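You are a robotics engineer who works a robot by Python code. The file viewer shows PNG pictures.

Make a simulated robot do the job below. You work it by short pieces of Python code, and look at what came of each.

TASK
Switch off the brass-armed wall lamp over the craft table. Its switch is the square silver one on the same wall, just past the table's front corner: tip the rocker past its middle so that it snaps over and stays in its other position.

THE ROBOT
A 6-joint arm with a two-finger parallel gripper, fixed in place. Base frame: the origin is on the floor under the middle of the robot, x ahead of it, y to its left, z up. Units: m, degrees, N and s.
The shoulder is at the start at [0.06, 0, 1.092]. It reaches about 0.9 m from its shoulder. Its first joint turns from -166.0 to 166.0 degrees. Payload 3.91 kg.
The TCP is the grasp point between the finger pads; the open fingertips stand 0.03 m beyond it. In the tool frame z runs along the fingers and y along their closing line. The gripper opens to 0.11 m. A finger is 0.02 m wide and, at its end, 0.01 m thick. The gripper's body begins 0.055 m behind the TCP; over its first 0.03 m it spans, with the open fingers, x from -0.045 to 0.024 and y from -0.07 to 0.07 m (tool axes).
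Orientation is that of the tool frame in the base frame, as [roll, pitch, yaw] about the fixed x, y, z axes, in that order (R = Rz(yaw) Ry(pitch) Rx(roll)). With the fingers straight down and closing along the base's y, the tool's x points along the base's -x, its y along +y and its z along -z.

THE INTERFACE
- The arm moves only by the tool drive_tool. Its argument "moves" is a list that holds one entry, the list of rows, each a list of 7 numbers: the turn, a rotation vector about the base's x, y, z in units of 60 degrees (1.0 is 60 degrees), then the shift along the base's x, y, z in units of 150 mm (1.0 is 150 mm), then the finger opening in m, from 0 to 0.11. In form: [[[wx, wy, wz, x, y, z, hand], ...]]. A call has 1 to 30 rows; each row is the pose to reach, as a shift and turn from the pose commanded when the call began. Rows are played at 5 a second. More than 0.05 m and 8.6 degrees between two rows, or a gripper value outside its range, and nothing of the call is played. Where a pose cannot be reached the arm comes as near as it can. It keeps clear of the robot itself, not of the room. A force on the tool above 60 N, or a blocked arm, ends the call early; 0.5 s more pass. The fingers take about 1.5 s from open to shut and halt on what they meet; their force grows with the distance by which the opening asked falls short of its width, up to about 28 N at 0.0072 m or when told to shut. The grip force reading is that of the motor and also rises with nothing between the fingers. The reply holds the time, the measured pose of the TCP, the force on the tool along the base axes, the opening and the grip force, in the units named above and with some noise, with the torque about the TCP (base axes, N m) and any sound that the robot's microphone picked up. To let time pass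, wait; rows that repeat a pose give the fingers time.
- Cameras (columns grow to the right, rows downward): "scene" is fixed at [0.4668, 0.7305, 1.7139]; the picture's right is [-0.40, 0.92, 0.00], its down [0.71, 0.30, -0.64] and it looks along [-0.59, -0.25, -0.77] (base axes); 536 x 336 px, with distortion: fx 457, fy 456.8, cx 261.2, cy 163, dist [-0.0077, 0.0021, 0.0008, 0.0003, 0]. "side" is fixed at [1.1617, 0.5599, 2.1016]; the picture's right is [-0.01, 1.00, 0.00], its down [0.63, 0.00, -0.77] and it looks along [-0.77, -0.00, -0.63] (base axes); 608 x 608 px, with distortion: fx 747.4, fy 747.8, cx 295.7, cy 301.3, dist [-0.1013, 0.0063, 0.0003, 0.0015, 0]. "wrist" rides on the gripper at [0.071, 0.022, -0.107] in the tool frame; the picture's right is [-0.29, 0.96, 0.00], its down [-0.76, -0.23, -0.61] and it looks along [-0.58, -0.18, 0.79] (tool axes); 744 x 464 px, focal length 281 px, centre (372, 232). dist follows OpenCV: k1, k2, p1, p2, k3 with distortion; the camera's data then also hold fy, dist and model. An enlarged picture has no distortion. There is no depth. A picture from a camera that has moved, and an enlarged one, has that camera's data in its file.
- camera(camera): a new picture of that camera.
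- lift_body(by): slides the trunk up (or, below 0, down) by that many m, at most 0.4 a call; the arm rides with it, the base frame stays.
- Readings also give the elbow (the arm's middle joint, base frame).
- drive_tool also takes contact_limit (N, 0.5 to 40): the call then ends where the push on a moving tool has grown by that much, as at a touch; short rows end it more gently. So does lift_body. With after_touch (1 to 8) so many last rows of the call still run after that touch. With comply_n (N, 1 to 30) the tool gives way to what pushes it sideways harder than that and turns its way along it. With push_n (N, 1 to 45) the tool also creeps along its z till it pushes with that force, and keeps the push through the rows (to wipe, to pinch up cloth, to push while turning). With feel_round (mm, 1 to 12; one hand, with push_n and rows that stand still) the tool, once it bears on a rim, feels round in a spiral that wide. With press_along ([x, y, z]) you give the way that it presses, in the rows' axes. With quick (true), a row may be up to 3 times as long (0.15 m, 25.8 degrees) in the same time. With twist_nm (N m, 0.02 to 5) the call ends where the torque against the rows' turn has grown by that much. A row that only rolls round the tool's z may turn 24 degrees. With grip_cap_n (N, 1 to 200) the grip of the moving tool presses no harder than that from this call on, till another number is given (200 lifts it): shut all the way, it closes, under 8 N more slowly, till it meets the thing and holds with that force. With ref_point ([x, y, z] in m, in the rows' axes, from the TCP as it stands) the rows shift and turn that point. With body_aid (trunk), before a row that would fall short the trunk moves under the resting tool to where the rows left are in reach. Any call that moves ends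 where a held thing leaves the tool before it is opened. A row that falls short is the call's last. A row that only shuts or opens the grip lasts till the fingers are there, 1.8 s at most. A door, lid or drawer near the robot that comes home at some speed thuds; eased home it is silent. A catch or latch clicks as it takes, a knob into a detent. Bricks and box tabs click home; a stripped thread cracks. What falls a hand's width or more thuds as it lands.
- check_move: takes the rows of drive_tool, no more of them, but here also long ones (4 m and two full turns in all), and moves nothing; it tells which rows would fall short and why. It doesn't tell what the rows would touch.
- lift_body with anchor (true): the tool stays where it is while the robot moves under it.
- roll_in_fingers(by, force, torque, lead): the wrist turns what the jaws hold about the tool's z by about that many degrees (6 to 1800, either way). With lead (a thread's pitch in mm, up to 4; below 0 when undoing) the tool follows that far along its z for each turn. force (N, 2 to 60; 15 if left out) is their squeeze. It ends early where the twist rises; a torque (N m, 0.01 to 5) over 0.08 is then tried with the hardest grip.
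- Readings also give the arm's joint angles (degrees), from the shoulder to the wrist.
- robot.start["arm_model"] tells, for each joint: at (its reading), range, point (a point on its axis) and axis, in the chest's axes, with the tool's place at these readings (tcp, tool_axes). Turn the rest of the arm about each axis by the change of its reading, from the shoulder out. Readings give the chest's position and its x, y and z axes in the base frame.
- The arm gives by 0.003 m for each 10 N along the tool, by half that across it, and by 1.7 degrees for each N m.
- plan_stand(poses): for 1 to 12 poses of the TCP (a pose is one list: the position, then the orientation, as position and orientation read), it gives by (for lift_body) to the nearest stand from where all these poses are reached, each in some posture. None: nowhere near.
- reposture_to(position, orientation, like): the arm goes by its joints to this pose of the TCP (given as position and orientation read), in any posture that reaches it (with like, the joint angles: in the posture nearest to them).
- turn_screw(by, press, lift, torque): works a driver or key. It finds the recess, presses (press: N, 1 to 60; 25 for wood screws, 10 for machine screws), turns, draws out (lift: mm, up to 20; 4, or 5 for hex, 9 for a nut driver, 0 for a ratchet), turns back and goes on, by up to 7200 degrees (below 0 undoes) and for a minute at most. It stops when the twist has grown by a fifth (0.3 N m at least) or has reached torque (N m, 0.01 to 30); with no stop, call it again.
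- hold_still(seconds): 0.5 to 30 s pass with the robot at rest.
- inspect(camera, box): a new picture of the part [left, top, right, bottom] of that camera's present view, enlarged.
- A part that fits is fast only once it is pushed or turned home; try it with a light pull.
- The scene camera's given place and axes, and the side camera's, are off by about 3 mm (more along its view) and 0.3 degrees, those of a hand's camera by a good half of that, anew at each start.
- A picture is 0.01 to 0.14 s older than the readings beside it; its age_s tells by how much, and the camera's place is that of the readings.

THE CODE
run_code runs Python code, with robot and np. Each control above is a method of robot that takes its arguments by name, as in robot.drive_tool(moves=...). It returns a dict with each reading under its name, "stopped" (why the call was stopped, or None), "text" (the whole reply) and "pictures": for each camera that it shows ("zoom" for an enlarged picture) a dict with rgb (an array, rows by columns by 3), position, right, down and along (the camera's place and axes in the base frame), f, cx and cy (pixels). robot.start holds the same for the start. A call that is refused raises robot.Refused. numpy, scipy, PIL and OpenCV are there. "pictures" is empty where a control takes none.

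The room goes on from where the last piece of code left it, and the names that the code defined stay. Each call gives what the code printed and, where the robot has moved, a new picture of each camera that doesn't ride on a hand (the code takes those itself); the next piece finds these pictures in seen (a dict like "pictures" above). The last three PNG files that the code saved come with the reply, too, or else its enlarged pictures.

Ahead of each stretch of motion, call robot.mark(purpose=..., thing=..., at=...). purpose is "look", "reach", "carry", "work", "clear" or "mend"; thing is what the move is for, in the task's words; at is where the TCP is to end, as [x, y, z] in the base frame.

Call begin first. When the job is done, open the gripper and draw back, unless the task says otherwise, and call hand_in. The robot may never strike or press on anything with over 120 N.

Request:
begin()

```text
The code runs in /workdir/runs/start0.
t: 0.0
position: [0.0877, 0.3822, 1.2907]
orientation: [-180.0, 0.0, -180.0]
wrist_force: [-0.1, 0.1, 0.3]
ft_torque: [-0.01, -0.03, 0.02]
grip_width: 0.1101
grasp_force: 0.0
joint angles: [-85.7, 11.9, 0.0, 65.9, 0.0, 102.2, 85.7]
elbow: [0.0635, 0.0476, 1.4547]
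trunk travel left (down, up): [-0.532, 0.058]
chest position: [-0.0008, 0.0015, 1.0909]
chest axes: [[1.0, 0.0004, 0.0002], [-0.0004, 1.0, -0.0012], [-0.0002, 0.0012, 1.0]]
at 0 s; pictures: scene, side
```

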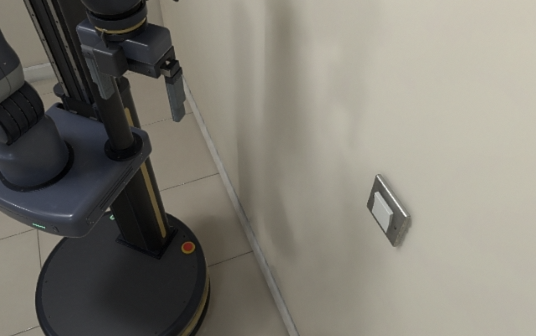

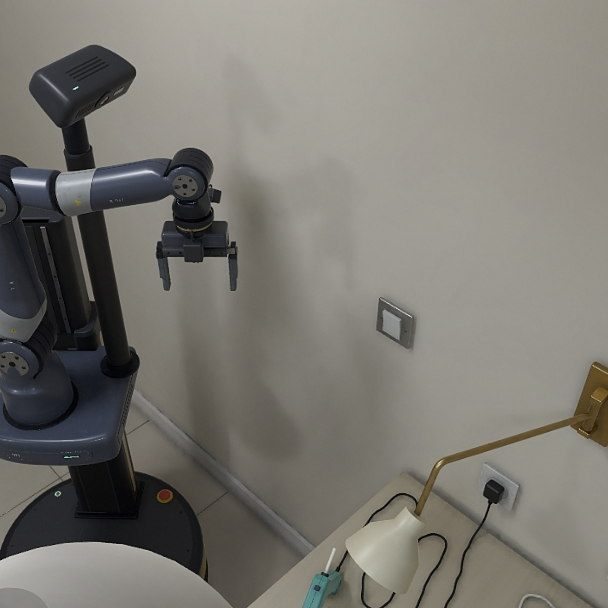

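```python
from PIL import Image
print(robot.start.keys())
for k,v in robot.start.items():
    if k!='pictures': print(k,v)
a=robot.inspect(camera='scene',box=[345,165,435,255])
b=robot.inspect(camera='side',box=[355,283,435,363])
w=robot.camera(camera='wrist')
for n,r in (('a',a),('b',b),('w',w)):
    for k,p in r['pictures'].items():
        print(n,k,{kk:(vv if kk!='rgb' else vv.shape) for kk,vv in p.items()})
        Image.fromarray(p['rgb']).save(n+'.png')
```

```text
dict_keys(['stopped', 'text', 't', 'position', 'orientation', 'wrist_force', 'ft_torque', 'grip_width', 'grasp_force', 'joint angles', 'elbow', 'trunk travel left (down, up)', 'chest position', 'chest axes', 'pictures', 'arm_model'])
stopped None
text t: 0.0
position: [0.0877, 0.3822, 1.2907]
orientation: [-180.0, 0.0, -180.0]
wrist_force: [-0.1, 0.1, 0.3]
ft_torque: [-0.01, -0.03, 0.02]
grip_width: 0.1101
grasp_force: 0.0
joint angles: [-85.7, 11.9, 0.0, 65.9, 0.0, 102.2, 85.7]
elbow: [0.0635, 0.0476, 1.4547]
trunk travel left (down, up): [-0.532, 0.058]
chest position: [-0.0008, 0.0015, 1.0909]
chest axes: [[1.0, 0.0004, 0.0002], [-0.0004, 1.0, -0.0012], [-0.0002, 0.0012, 1.0]]
t 0.0
position [0.0877, 0.3822, 1.2907]
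orientation [-180.0, 0.0, -180.0]
wrist_force [-0.1, 0.1, 0.3]
ft_torque [-0.01, -0.03, 0.02]
grip_width 0.1101
grasp_force 0.0
joint angles [-85.7, 11.9, 0.0, 65.9, 0.0, 102.2, 85.7]
elbow [0.0635, 0.0476, 1.4547]
trunk travel left (down, up) [-0.532, 0.058]
chest position [-0.0008, 0.0015, 1.0909]
chest axes [[1.0, 0.0004, 0.0002], [-0.0004, 1.0, -0.0012], [-0.0002, 0.0012, 1.0]]
arm_model {'at': [-85.73, 11.9, 0.0, 65.86, 0.0, 102.23, 85.7], 'range': [[-164.0, 164.0], [-84.0, 118.0], [0.0, 0.0], [2.0, 152.0], [-164.0, 164.0], [-115.0, 115.0], [-172.0, 172.0]], 'point': [[0.0602, -0.0011, -0.1655], [0.0603, -0.0013, 0.0001], [0.062, 0.0211, 0.107], [0.0638, 0.0439, 0.3626], [0.0721, 0.155, 0.3562], [0.0887, 0.3776, 0.4048], [0.0887, 0.3777, 0.3348]], 'axis': [[-0.0002, 0.0012, -1.0], [-0.9972, 0.0745, 0.0003], [0.0, 0.0, 0.0], [-0.9972, 0.0745, 0.0003], [0.0729, 0.9743, 0.2131], [-0.9972, 0.0745, 0.0003], [-0.0002, 0.0012, -1.0]], 'slides': [False, False, False, False, False, False, False], 'tcp': [0.0887, 0.3779, 0.1998], 'tool_axes': [[-1.0, -0.0004, 0.0002], [-0.0004, 1.0, 0.0012], [-0.0002, 0.0012, -1.0]]}
a zoom {'position': array([0.4668, 0.7305, 1.7139]), 'right': array([-0.3951,  0.9187,  0.    ]), 'down': array([ 0.7059,  0.3036, -0.64  ]), 'along': array([-0.5879, -0.2528, -0.7684]), 'f': 1683.1, 'cx': -206.8, 'cy': -7.2, 'age_s': 0.078, 'rgb': (332, 536, 3)}
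b zoom {'position': array([1.1617, 0.5599, 2.1016]), 'right': array([-0.0052,  1.    ,  0.    ]), 'down': array([ 0.632 ,  0.0033, -0.7749]), 'along': array([-0.7749, -0.0041, -0.6321]), 'f': 5651.5, 'cx': -449.0, 'cy': 139.6, 'age_s': 0.096, 'rgb': (608, 608, 3)}
w wrist {'position': array([0.0161, 0.4032, 1.3969]), 'right': array([ 0.2893,  0.9572, -0.0012]), 'down': array([ 0.7609, -0.2292,  0.6071]), 'along': array([ 0.5808, -0.1766, -0.7947]), 'f': 281.1, 'cx': 372.0, 'cy': 232.0, 'age_s': 0.041, 'rgb': (464, 744, 3)}
at 0 s; pictures: a.png, b.png, w.png
```

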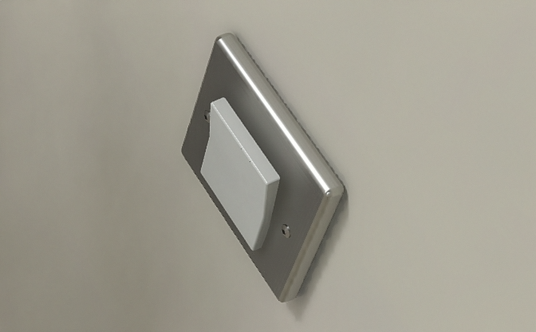

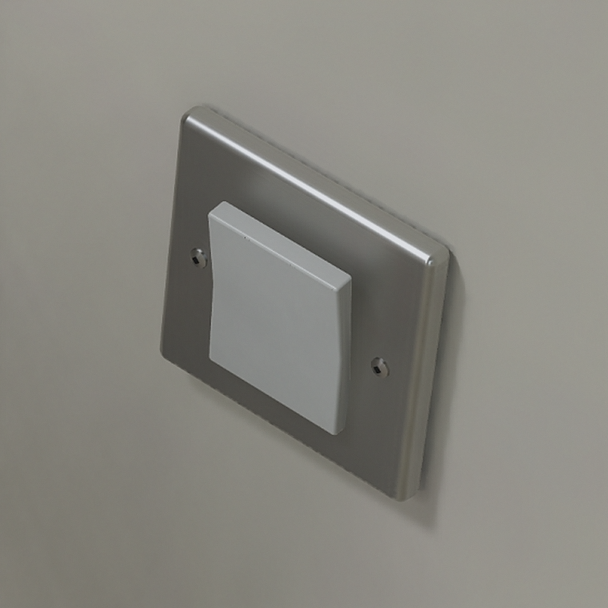

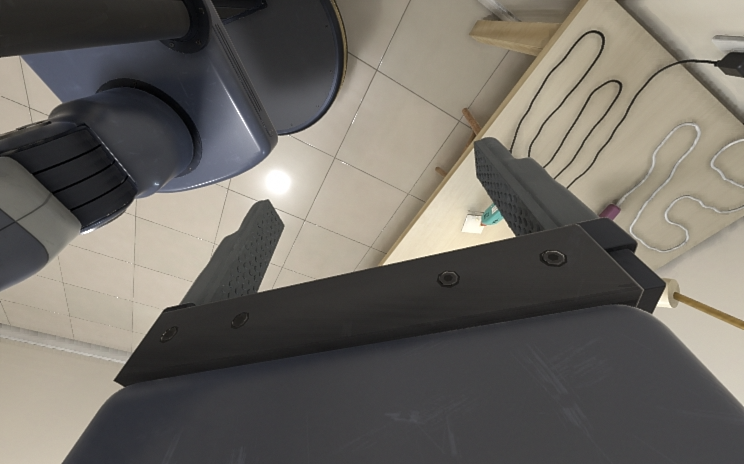

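```python
pa=a['pictures']['zoom'];pb=b['pictures']['zoom']
def ray(p,u,v):
    d=p['along']+p['right']*(u-p['cx'])/p['f']+p['down']*(v-p['cy'])/p['f']
    return np.array(p['position']),d/np.linalg.norm(d)
def tri(*rs):
    A=np.zeros((3,3));B=np.zeros(3)
    for o,d in rs:
        M=np.eye(3)-np.outer(d,d);A+=M;B+=M@o
    X=np.linalg.solve(A,B)
    return X,[np.linalg.norm(np.cross(X-o,d)) for o,d in rs]
pts={'pTF':((218,37),(186,115)),'pTN':((329,193),(431,262)),'pBN':((281,301),(400,501)),'pBF':((181,152),(160,352)),
'rTF':((211,103),(208,213)),'rTN':((268,184),(336,290)),'rTNb':((280,177),(351,277)),'rTFb':((223,97),(224,201)),'rBN':((253,250),(333,435)),'rBF':((201,171),(209,357)),'sF':((208,117),(199,258)),'sN':((285,231),(380,367))}
P={}
for k,(u,v) in pts.items():
    X,e=tri(ray(pa,*u),ray(pb,*v));P[k]=X;print(k,X.round(4),np.round(e,4))
c=robot.inspect(camera='side',box=[300,350,608,608])
Image.fromarray(c['pictures']['zoom']['rgb']).save('c.png')
d=robot.inspect(camera='side',box=[130,160,280,310])
Image.fromarray(d['pictures']['zoom']['rgb']).save('d.png')
```

```text
pTF [-0.0059  0.7218  1.1587] [0.0006 0.0006]
pTN [0.0506 0.7808 1.1556] [0.0002 0.0002]
pBN [0.052  0.7806 1.0728] [0.0001 0.0001]
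pBF [-0.0044  0.7209  1.0758] [0. 0.]
rTF [0.0162 0.7272 1.143 ] [0.0002 0.0002]
rTN [0.0453 0.7583 1.1413] [0. 0.]
rTNb [0.0408 0.7623 1.142 ] [0.0004 0.0004]
rTFb [0.0122 0.7314 1.1441] [0.0005 0.0005]
rBN [0.0409 0.7628 1.0864] [0. 0.]
rBF [0.0108 0.7321 1.0875] [0.0001 0.0001]
sF [0.003  0.7278 1.1162] [0.0003 0.0003]
sN [0.0472 0.7716 1.1164] [0.0003 0.0003]
at 0 s; pictures: c.png, d.png
```

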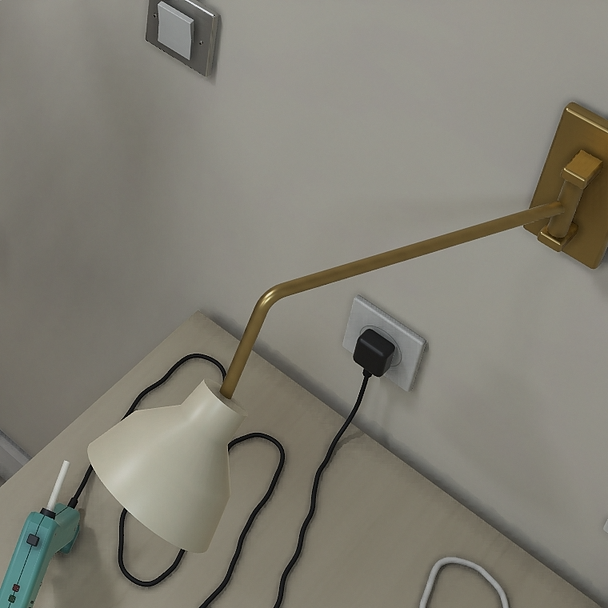

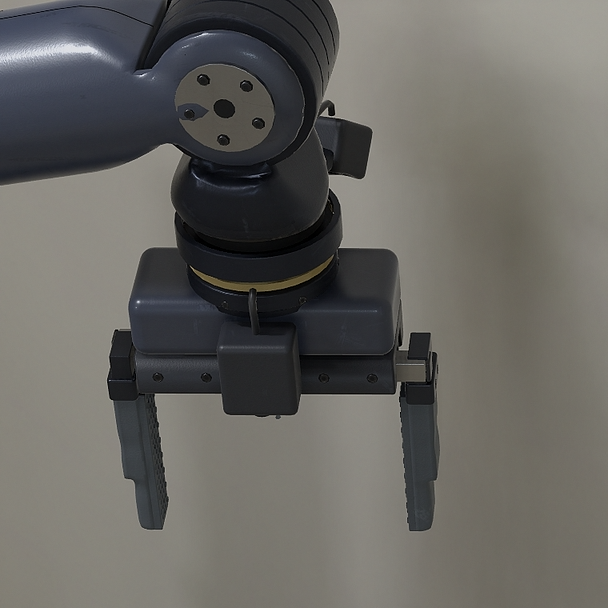

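```python
from scipy.spatial.transform import Rotation as Rot
pw=w['pictures']['wrist'];pc=c['pictures']['zoom']
print('lamp neck',tri(ray(pw,675,296),ray(pc,226,396)))
t=(P['pTN']-P['pTF']+P['pBN']-P['pBF']);t[2]=0;t/=np.linalg.norm(t)
n=np.array([t[1],-t[0],0]);C0=np.mean([P[k] for k in('pTN','pTF','pBN','pBF')],0)
print(t,n,C0)
for k in P: print(k,np.round([(P[k]-C0)@t,(P[k]-C0)@n,(P[k]-C0)[2]],4))
def onplane(r,X,nn):
    o,d=r;return o+d*((X-o)@nn)/(d@nn)
print('mount',onplane(ray(pc,560,210),C0+0.02*n,n),'table corner',onplane(ray(pc,200,311),C0,n))
pit=np.radians(20)
z=-n*np.cos(pit)+np.array([0,0,-np.sin(pit)]);y=t;x=np.cross(y,z)
Rg=np.c_[x,y,z]
Cc=C0+n*0.010+np.array([0,0,0.019])
tcp_c=Cc-0.006*x-0.03*z
pre=tcp_c+0.035*n
print('pre',pre,Rot.from_matrix(Rg).as_euler('xyz',degrees=True))
p0=np.array(robot.start['position']);R0=Rot.from_euler('xyz',robot.start['orientation'],degrees=True)
rv=(Rot.from_matrix(Rg)*R0.inv()).as_rotvec(degrees=True);print(rv,np.linalg.norm(rv),np.linalg.norm(pre-p0))
N=16;rows=[]
for i in range(1,N+1):
    s=i/N;s=s*s*(3-2*s)
    rows.append([*(rv*s/60),*((pre-p0)*s/0.15),max(0,0.11*(1-i/12))])
rows=np.array(rows).tolist()
print(robot.check_move(moves=[rows])['text'])
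before_side=robot.camera(camera='side')['pictures']['side']['rgb']
```

```text
lamp neck (array([0.47492426, 0.74731231, 1.11349409]), [np.float64(0.0013933740153601114), np.float64(0.0013933740153601677)])
[0.68909056 0.72467524 0.        ] [ 0.72467524 -0.68909056  0.        ] [0.02305431 0.75104404 1.11572824]
pTF [-0.0411 -0.0008  0.043 ]
pTN [ 0.0405 -0.0006  0.0398]
pBN [ 0.0414  0.0006 -0.0429]
pBF [-0.0408  0.0008 -0.0399]
rTF [-0.022   0.0114  0.0273]
rTN [0.0206 0.0111 0.0255]
rTNb [0.0204 0.0051 0.0263]
rTFb [-0.0217  0.0057  0.0284]
rBN [ 0.0208  0.0048 -0.0293]
rBF [-0.0222  0.0042 -0.0282]
sF [-0.0307  0.0015  0.0005]
sN [0.0315 0.0034 0.0007]
mount [0.33009784 1.04491955 1.17574617] table corner [0.07488181 0.80554793 0.7086772 ]
pre [0.07758097 0.69919487 1.13935069] [-180.          -70.          136.44183797]
[ 26.53960904  66.42407979 -37.90248975] 80.95126900040586 0.35141820986225036
every row is in reach
at 0 s; pictures: scene, side
```

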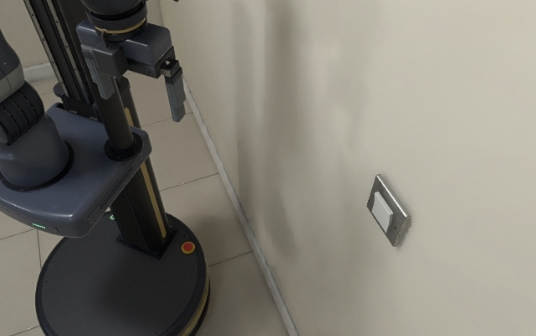

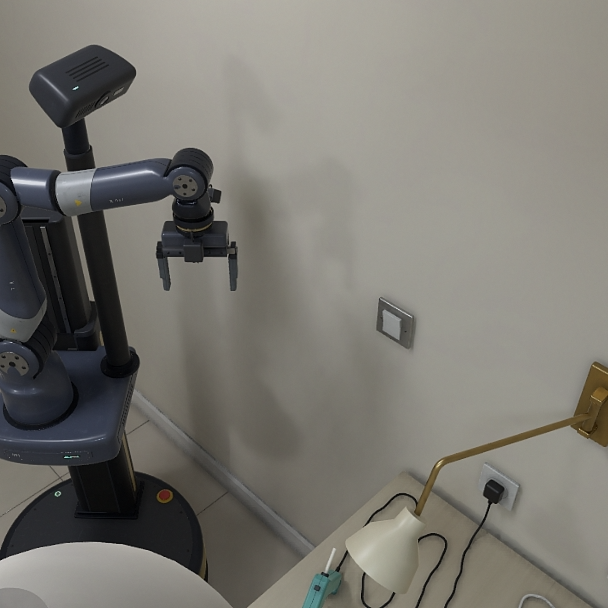

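```python
robot.mark(purpose='reach',thing='square silver switch',at=pre.tolist())
r=robot.drive_tool(moves=[rows]);print(r['text'])
a2=robot.inspect(camera='scene',box=[325,160,435,260])['pictures']['zoom']
b2=robot.inspect(camera='side',box=[325,275,435,385])['pictures']['zoom']
w2=robot.camera(camera='wrist')['pictures']['wrist']
for nm,p in(('a',a2),('b',b2),('w',w2)): Image.fromarray(p['rgb']).save(nm+'.png')
```

```text
t: 4.2
position: [0.0801, 0.6958, 1.139]
orientation: [179.4, -69.9, 136.9]
wrist_force: [-0.8, -0.7, 0.2]
ft_torque: [-0.01, 0.01, 0.02]
grip_width: 0.0
grasp_force: 21.8
joint angles: [-74.2, 52.5, 0.0, 54.6, 76.6, 58.7, 81.4]
elbow: [0.1338, 0.2586, 1.3385]
joints allow a turn about the tool's z of: [90.0, -250.0]
trunk travel left (down, up): [-0.532, 0.058]
chest position: [-0.0002, 0.0017, 1.0919]
chest axes: [[1.0, 0.0, 0.0], [0.0, 1.0, -0.0019], [0.0, 0.0019, 1.0]]
at 4 s; pictures: scene, side, a.png, b.png, w.png
```

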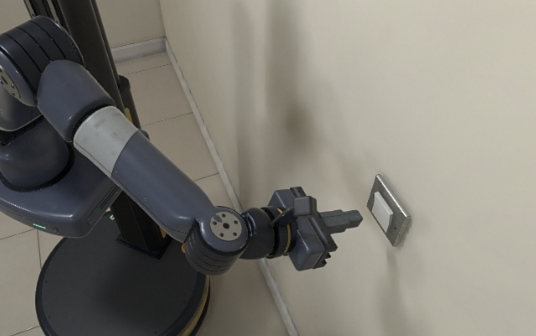

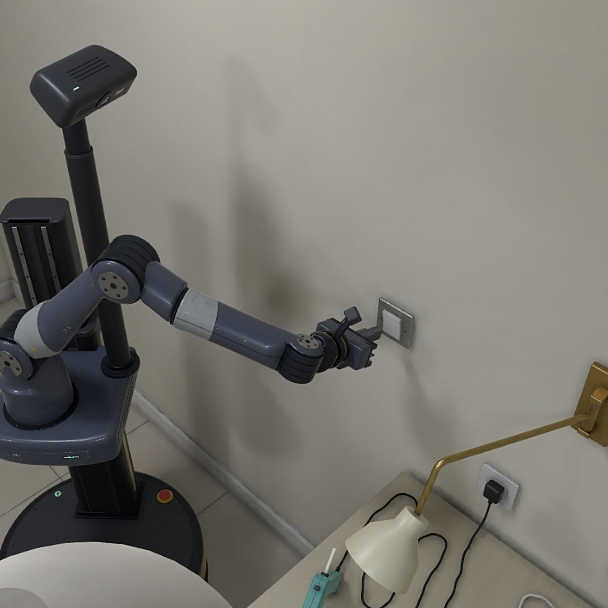

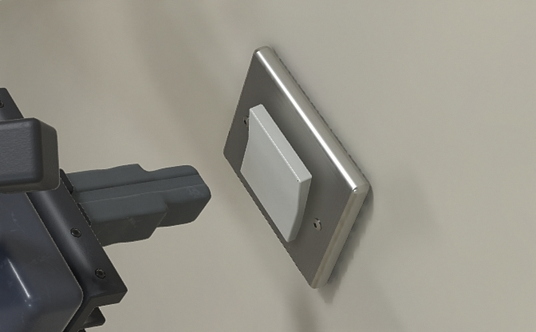

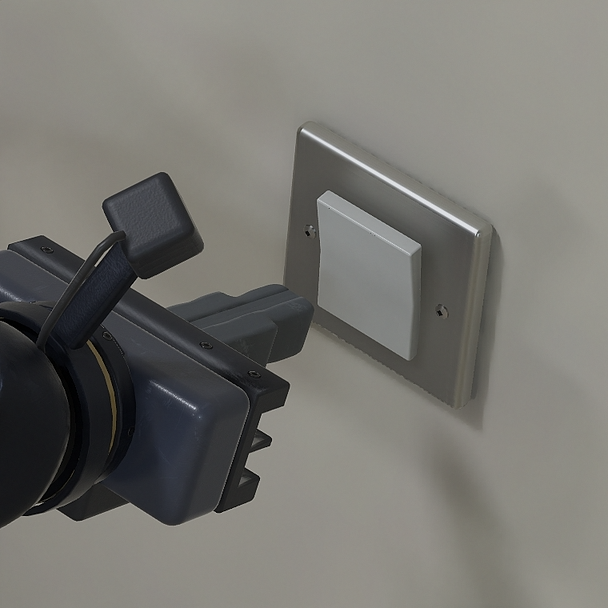

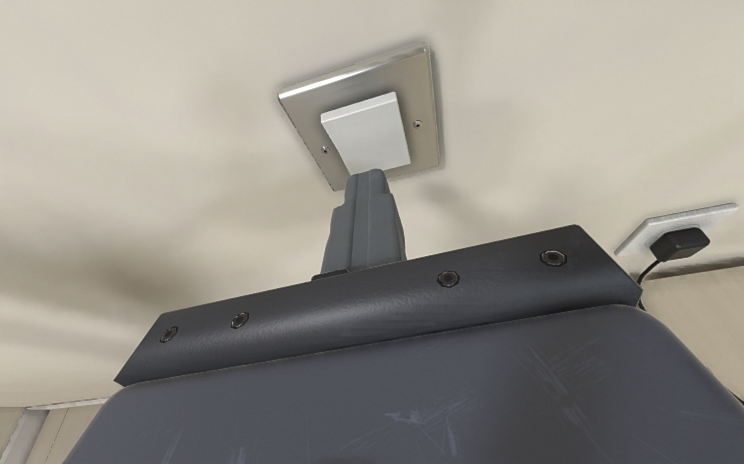

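```python
def proj(p,X):
    d=X-p['position'];return np.array([p['cx']+p['f']*(d@p['right'])/(d@p['along']),p['cy']+p['f']*(d@p['down'])/(d@p['along'])])
def loc(X): return np.round([(X-C0)@t,(X-C0)@n,(X-C0)[2]],4)
for k in P: print(k,proj(w2,P[k]).round(1))
pos=np.array(r['position']);Rm=Rot.from_euler('xyz',r['orientation'],degrees=True).as_matrix()
for dx in(0,0.006,0.01):
    X=pos+Rm@[dx,0,0.03];print(dx,loc(X),proj(a2,X).round(),proj(b2,X).round(),proj(w2,X).round())
X,e=tri(ray(a2,201,176),ray(b2,297,294),ray(w2,365,171));print('tip',loc(X),e)
for k,uv in(('rTF',(321,121)),('rTN',(397,101)),('sF',(325,150)),('sN',(418,124))):
    X,e=tri(ray(pa,*pts[k][0]),ray(pb,*pts[k][1]),ray(w2,*uv));print(k,loc(X),np.round(e,4))
print(loc(pre),loc(pos))
```

```text
pTF [279.3 105.3]
pTN [419.6  64. ]
pBN [434.9 170.7]
pBF [334.3 195.2]
rTF [321.3 130.8]
rTN [392.1 111.1]
rTNb [390.  103.8]
rTFb [321.  123.1]
rBN [406.8 169.6]
rBF [351.3 183. ]
sF [325.8 156.4]
sN [414.9 131.8]
0 [-0.0006  0.0512  0.013 ] [195. 190.] [290. 308.] [369. 188.]
0.006 [-0.0007  0.0492  0.0186] [201. 182.] [295. 293.] [366. 178.]
0.01 [-0.0007  0.0478  0.0224] [205. 177.] [298. 283.] [363. 171.]
tip [-0.0002  0.0491  0.0214] [np.float64(0.0016586813463562093), np.float64(0.002333422117889933), np.float64(0.0014477883192144962)]
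rTF [-0.0177  0.0167  0.0353] [0.0006 0.0019 0.0013]
rTN [0.0244 0.016  0.0328] [0.0007 0.0016 0.0009]
sF [-0.0273  0.0055  0.0071] [0.0003 0.0018 0.0016]
sN [0.0343 0.007  0.0069] [0.0004 0.0017 0.0015]
[0.     0.0752 0.0236] [-0.0007  0.0794  0.0233]
at 4 s; pictures: none, as the robot has not moved
```

```python
ds=[0.005,0.010,0.015,0.020,0.025,0.029]+list(np.arange(0.031,0.0531,0.002))
rows=[[0,0,0,*((-n*dd+np.array([0,0,0.001*min(1,dd/0.025)]))/0.15),0.0] for dd in ds]
robot.mark(purpose='work',thing='rocker of the square silver switch',at=(pre-n*0.043+[0,0,0.001]).tolist())
r=robot.drive_tool(moves=[np.array(rows).tolist()],contact_limit=7);print(r['text']);print(loc(np.array(r['position'])))
a3=robot.inspect(camera='scene',box=[345,165,435,255])['pictures']['zoom']
b3=robot.inspect(camera='side',box=[355,283,435,363])['pictures']['zoom']
w3=robot.camera(camera='wrist')['pictures']['wrist']
for nm,p in(('a',a3),('b',b3),('w',w3)): Image.fromarray(p['rgb']).save(nm+'.png')
```

```text
t: 7.3
position: [0.0513, 0.7208, 1.1409]
orientation: [179.3, -69.9, 137.1]
wrist_force: [1.9, -2.4, -0.6]
ft_torque: [-0.04, -0.03, -0.01]
grip_width: 0.0
grasp_force: 22.0
joint angles: [-77.4, 55.3, 0.0, 48.8, 75.1, 56.4, 85.7]
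elbow: [0.1249, 0.2751, 1.3226]
joints allow a turn about the tool's z of: [80.0, -250.0]
trunk travel left (down, up): [-0.532, 0.058]
chest position: [0.0, 0.0016, 1.0919]
chest axes: [[1.0, 0.0002, -0.0002], [-0.0002, 1.0, -0.0018], [0.0002, 0.0018, 1.0]]
heard: click
stopped in row 13: the force on the tool changed by as much as was asked; the commanded pose now lies on the row's line, as far along as the tool got
[-0.0025  0.0413  0.0252]
at 7 s; pictures: scene, side, a.png, b.png, w.png
```

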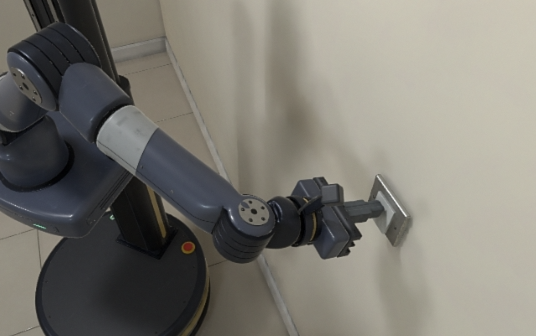

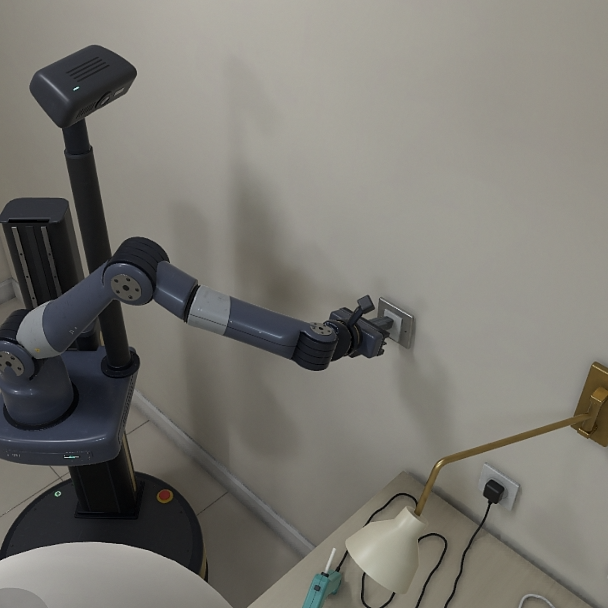

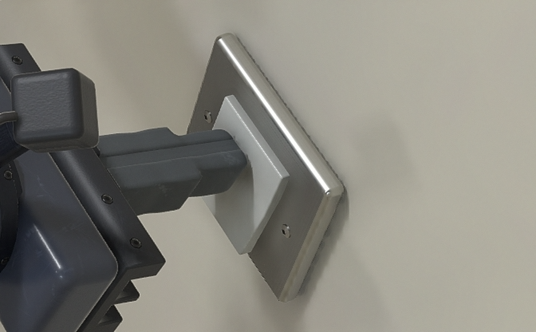

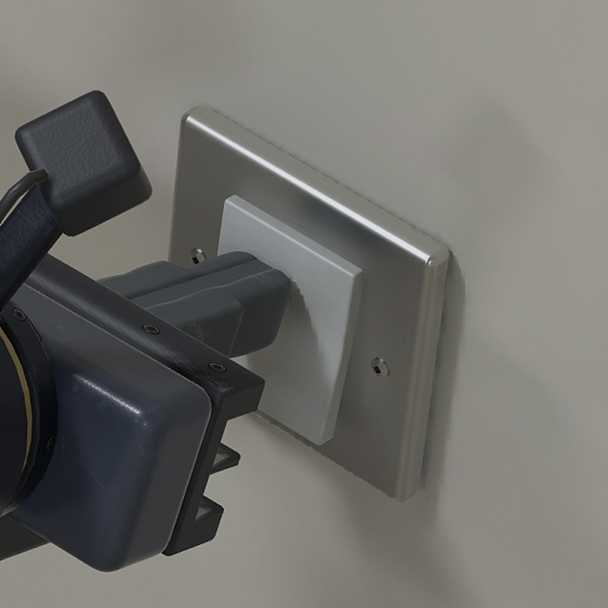

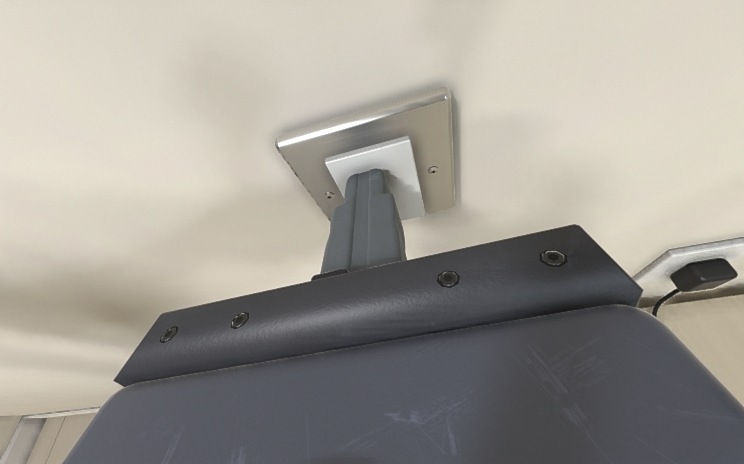

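```python
back=-z*0.13
N=9;rows=[]
for i in range(1,N+1):
    s=i/N;s=s*s*(3-2*s)
    rows.append([0,0,0,*(back*s/0.15),0.11*max(0,(i-2)/(N-2))])
robot.mark(purpose='clear',thing='square silver switch',at=(np.array(r['position'])+back).tolist())
r=robot.drive_tool(moves=[np.array(rows).tolist()]);print(r['text'])
a4=robot.inspect(camera='scene',box=[345,165,435,255])['pictures']['zoom']
b4=robot.inspect(camera='side',box=[355,283,435,363])['pictures']['zoom']
c4=robot.inspect(camera='side',box=[300,350,608,608])['pictures']['zoom']
rr=robot.camera(camera='side');after=rr['pictures']['side']['rgb'];print(rr['text'])
for nm,sl in(('table',np.s_[560:600,465:510]),('table L',np.s_[585:605,275:300]),('wall',np.s_[50:150,450:550])): print(nm,before_side[sl].mean(),after[sl].mean())
for nm,p in(('a',a4),('b',b4),('c',c4)): Image.fromarray(p['rgb']).save(nm+'.png')
```

```text
t: 9.6
position: [0.1408, 0.6376, 1.1841]
orientation: [179.7, -70.0, 136.5]
wrist_force: [0.0, 0.7, 0.0]
ft_torque: [0.01, 0.0, 0.05]
grip_width: 0.1101
grasp_force: 0.1
joint angles: [-66.4, 44.2, 0.0, 61.2, 74.6, 66.3, 81.3]
elbow: [0.155, 0.2149, 1.3743]
joints allow a turn about the tool's z of: [90.0, -250.0]
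trunk travel left (down, up): [-0.532, 0.058]
chest position: [0.0, 0.0015, 1.0919]
chest axes: [[1.0, 0.0, -0.0002], [0.0, 1.0, -0.0017], [0.0002, 0.0017, 1.0]]
taken
table 118.64351851851852 115.7262962962963
table L 138.84466666666665 137.2
wall 148.76446666666666 147.80056666666667
at 10 s; pictures: scene, side, a.png, b.png, c.png
```

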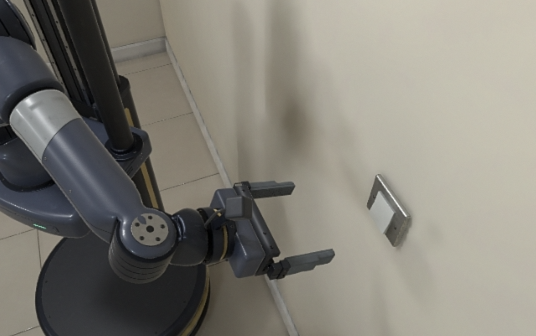

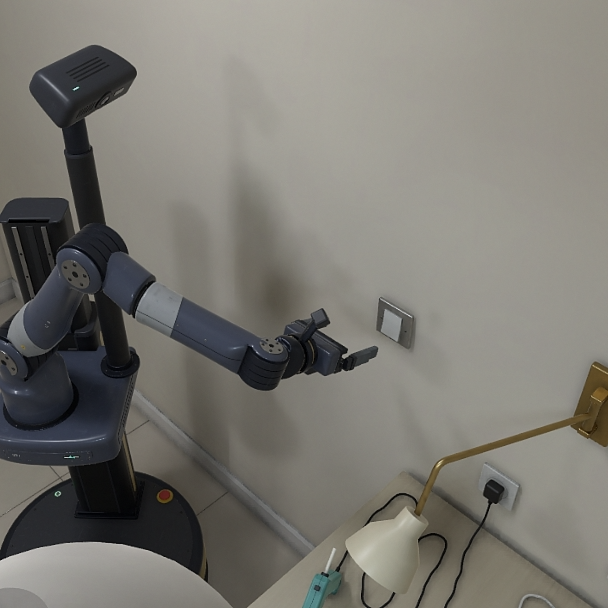

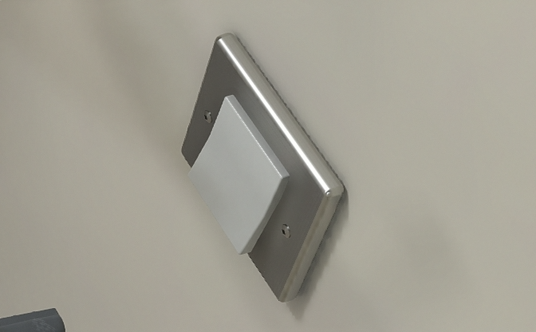

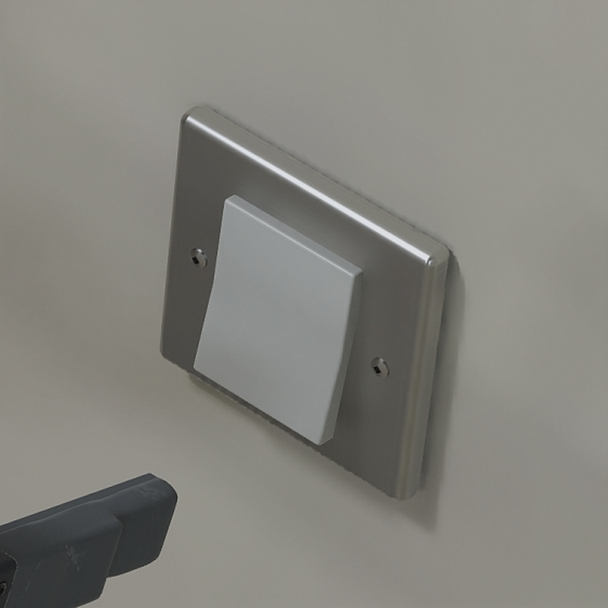

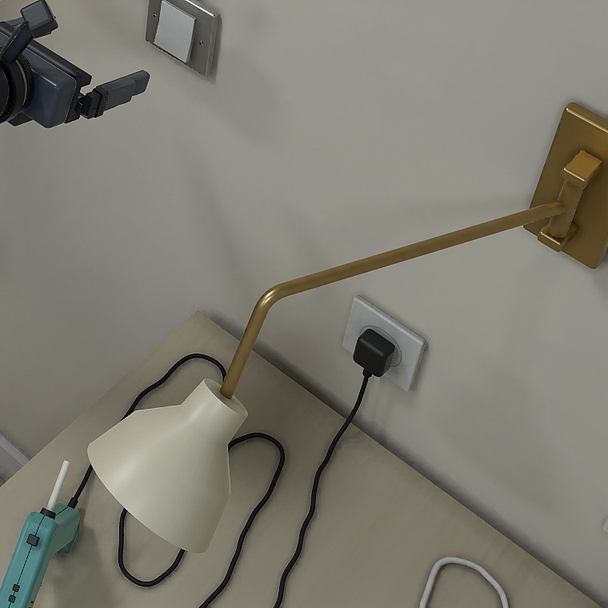

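Request:
hand_in()

```text
Handed in.
```

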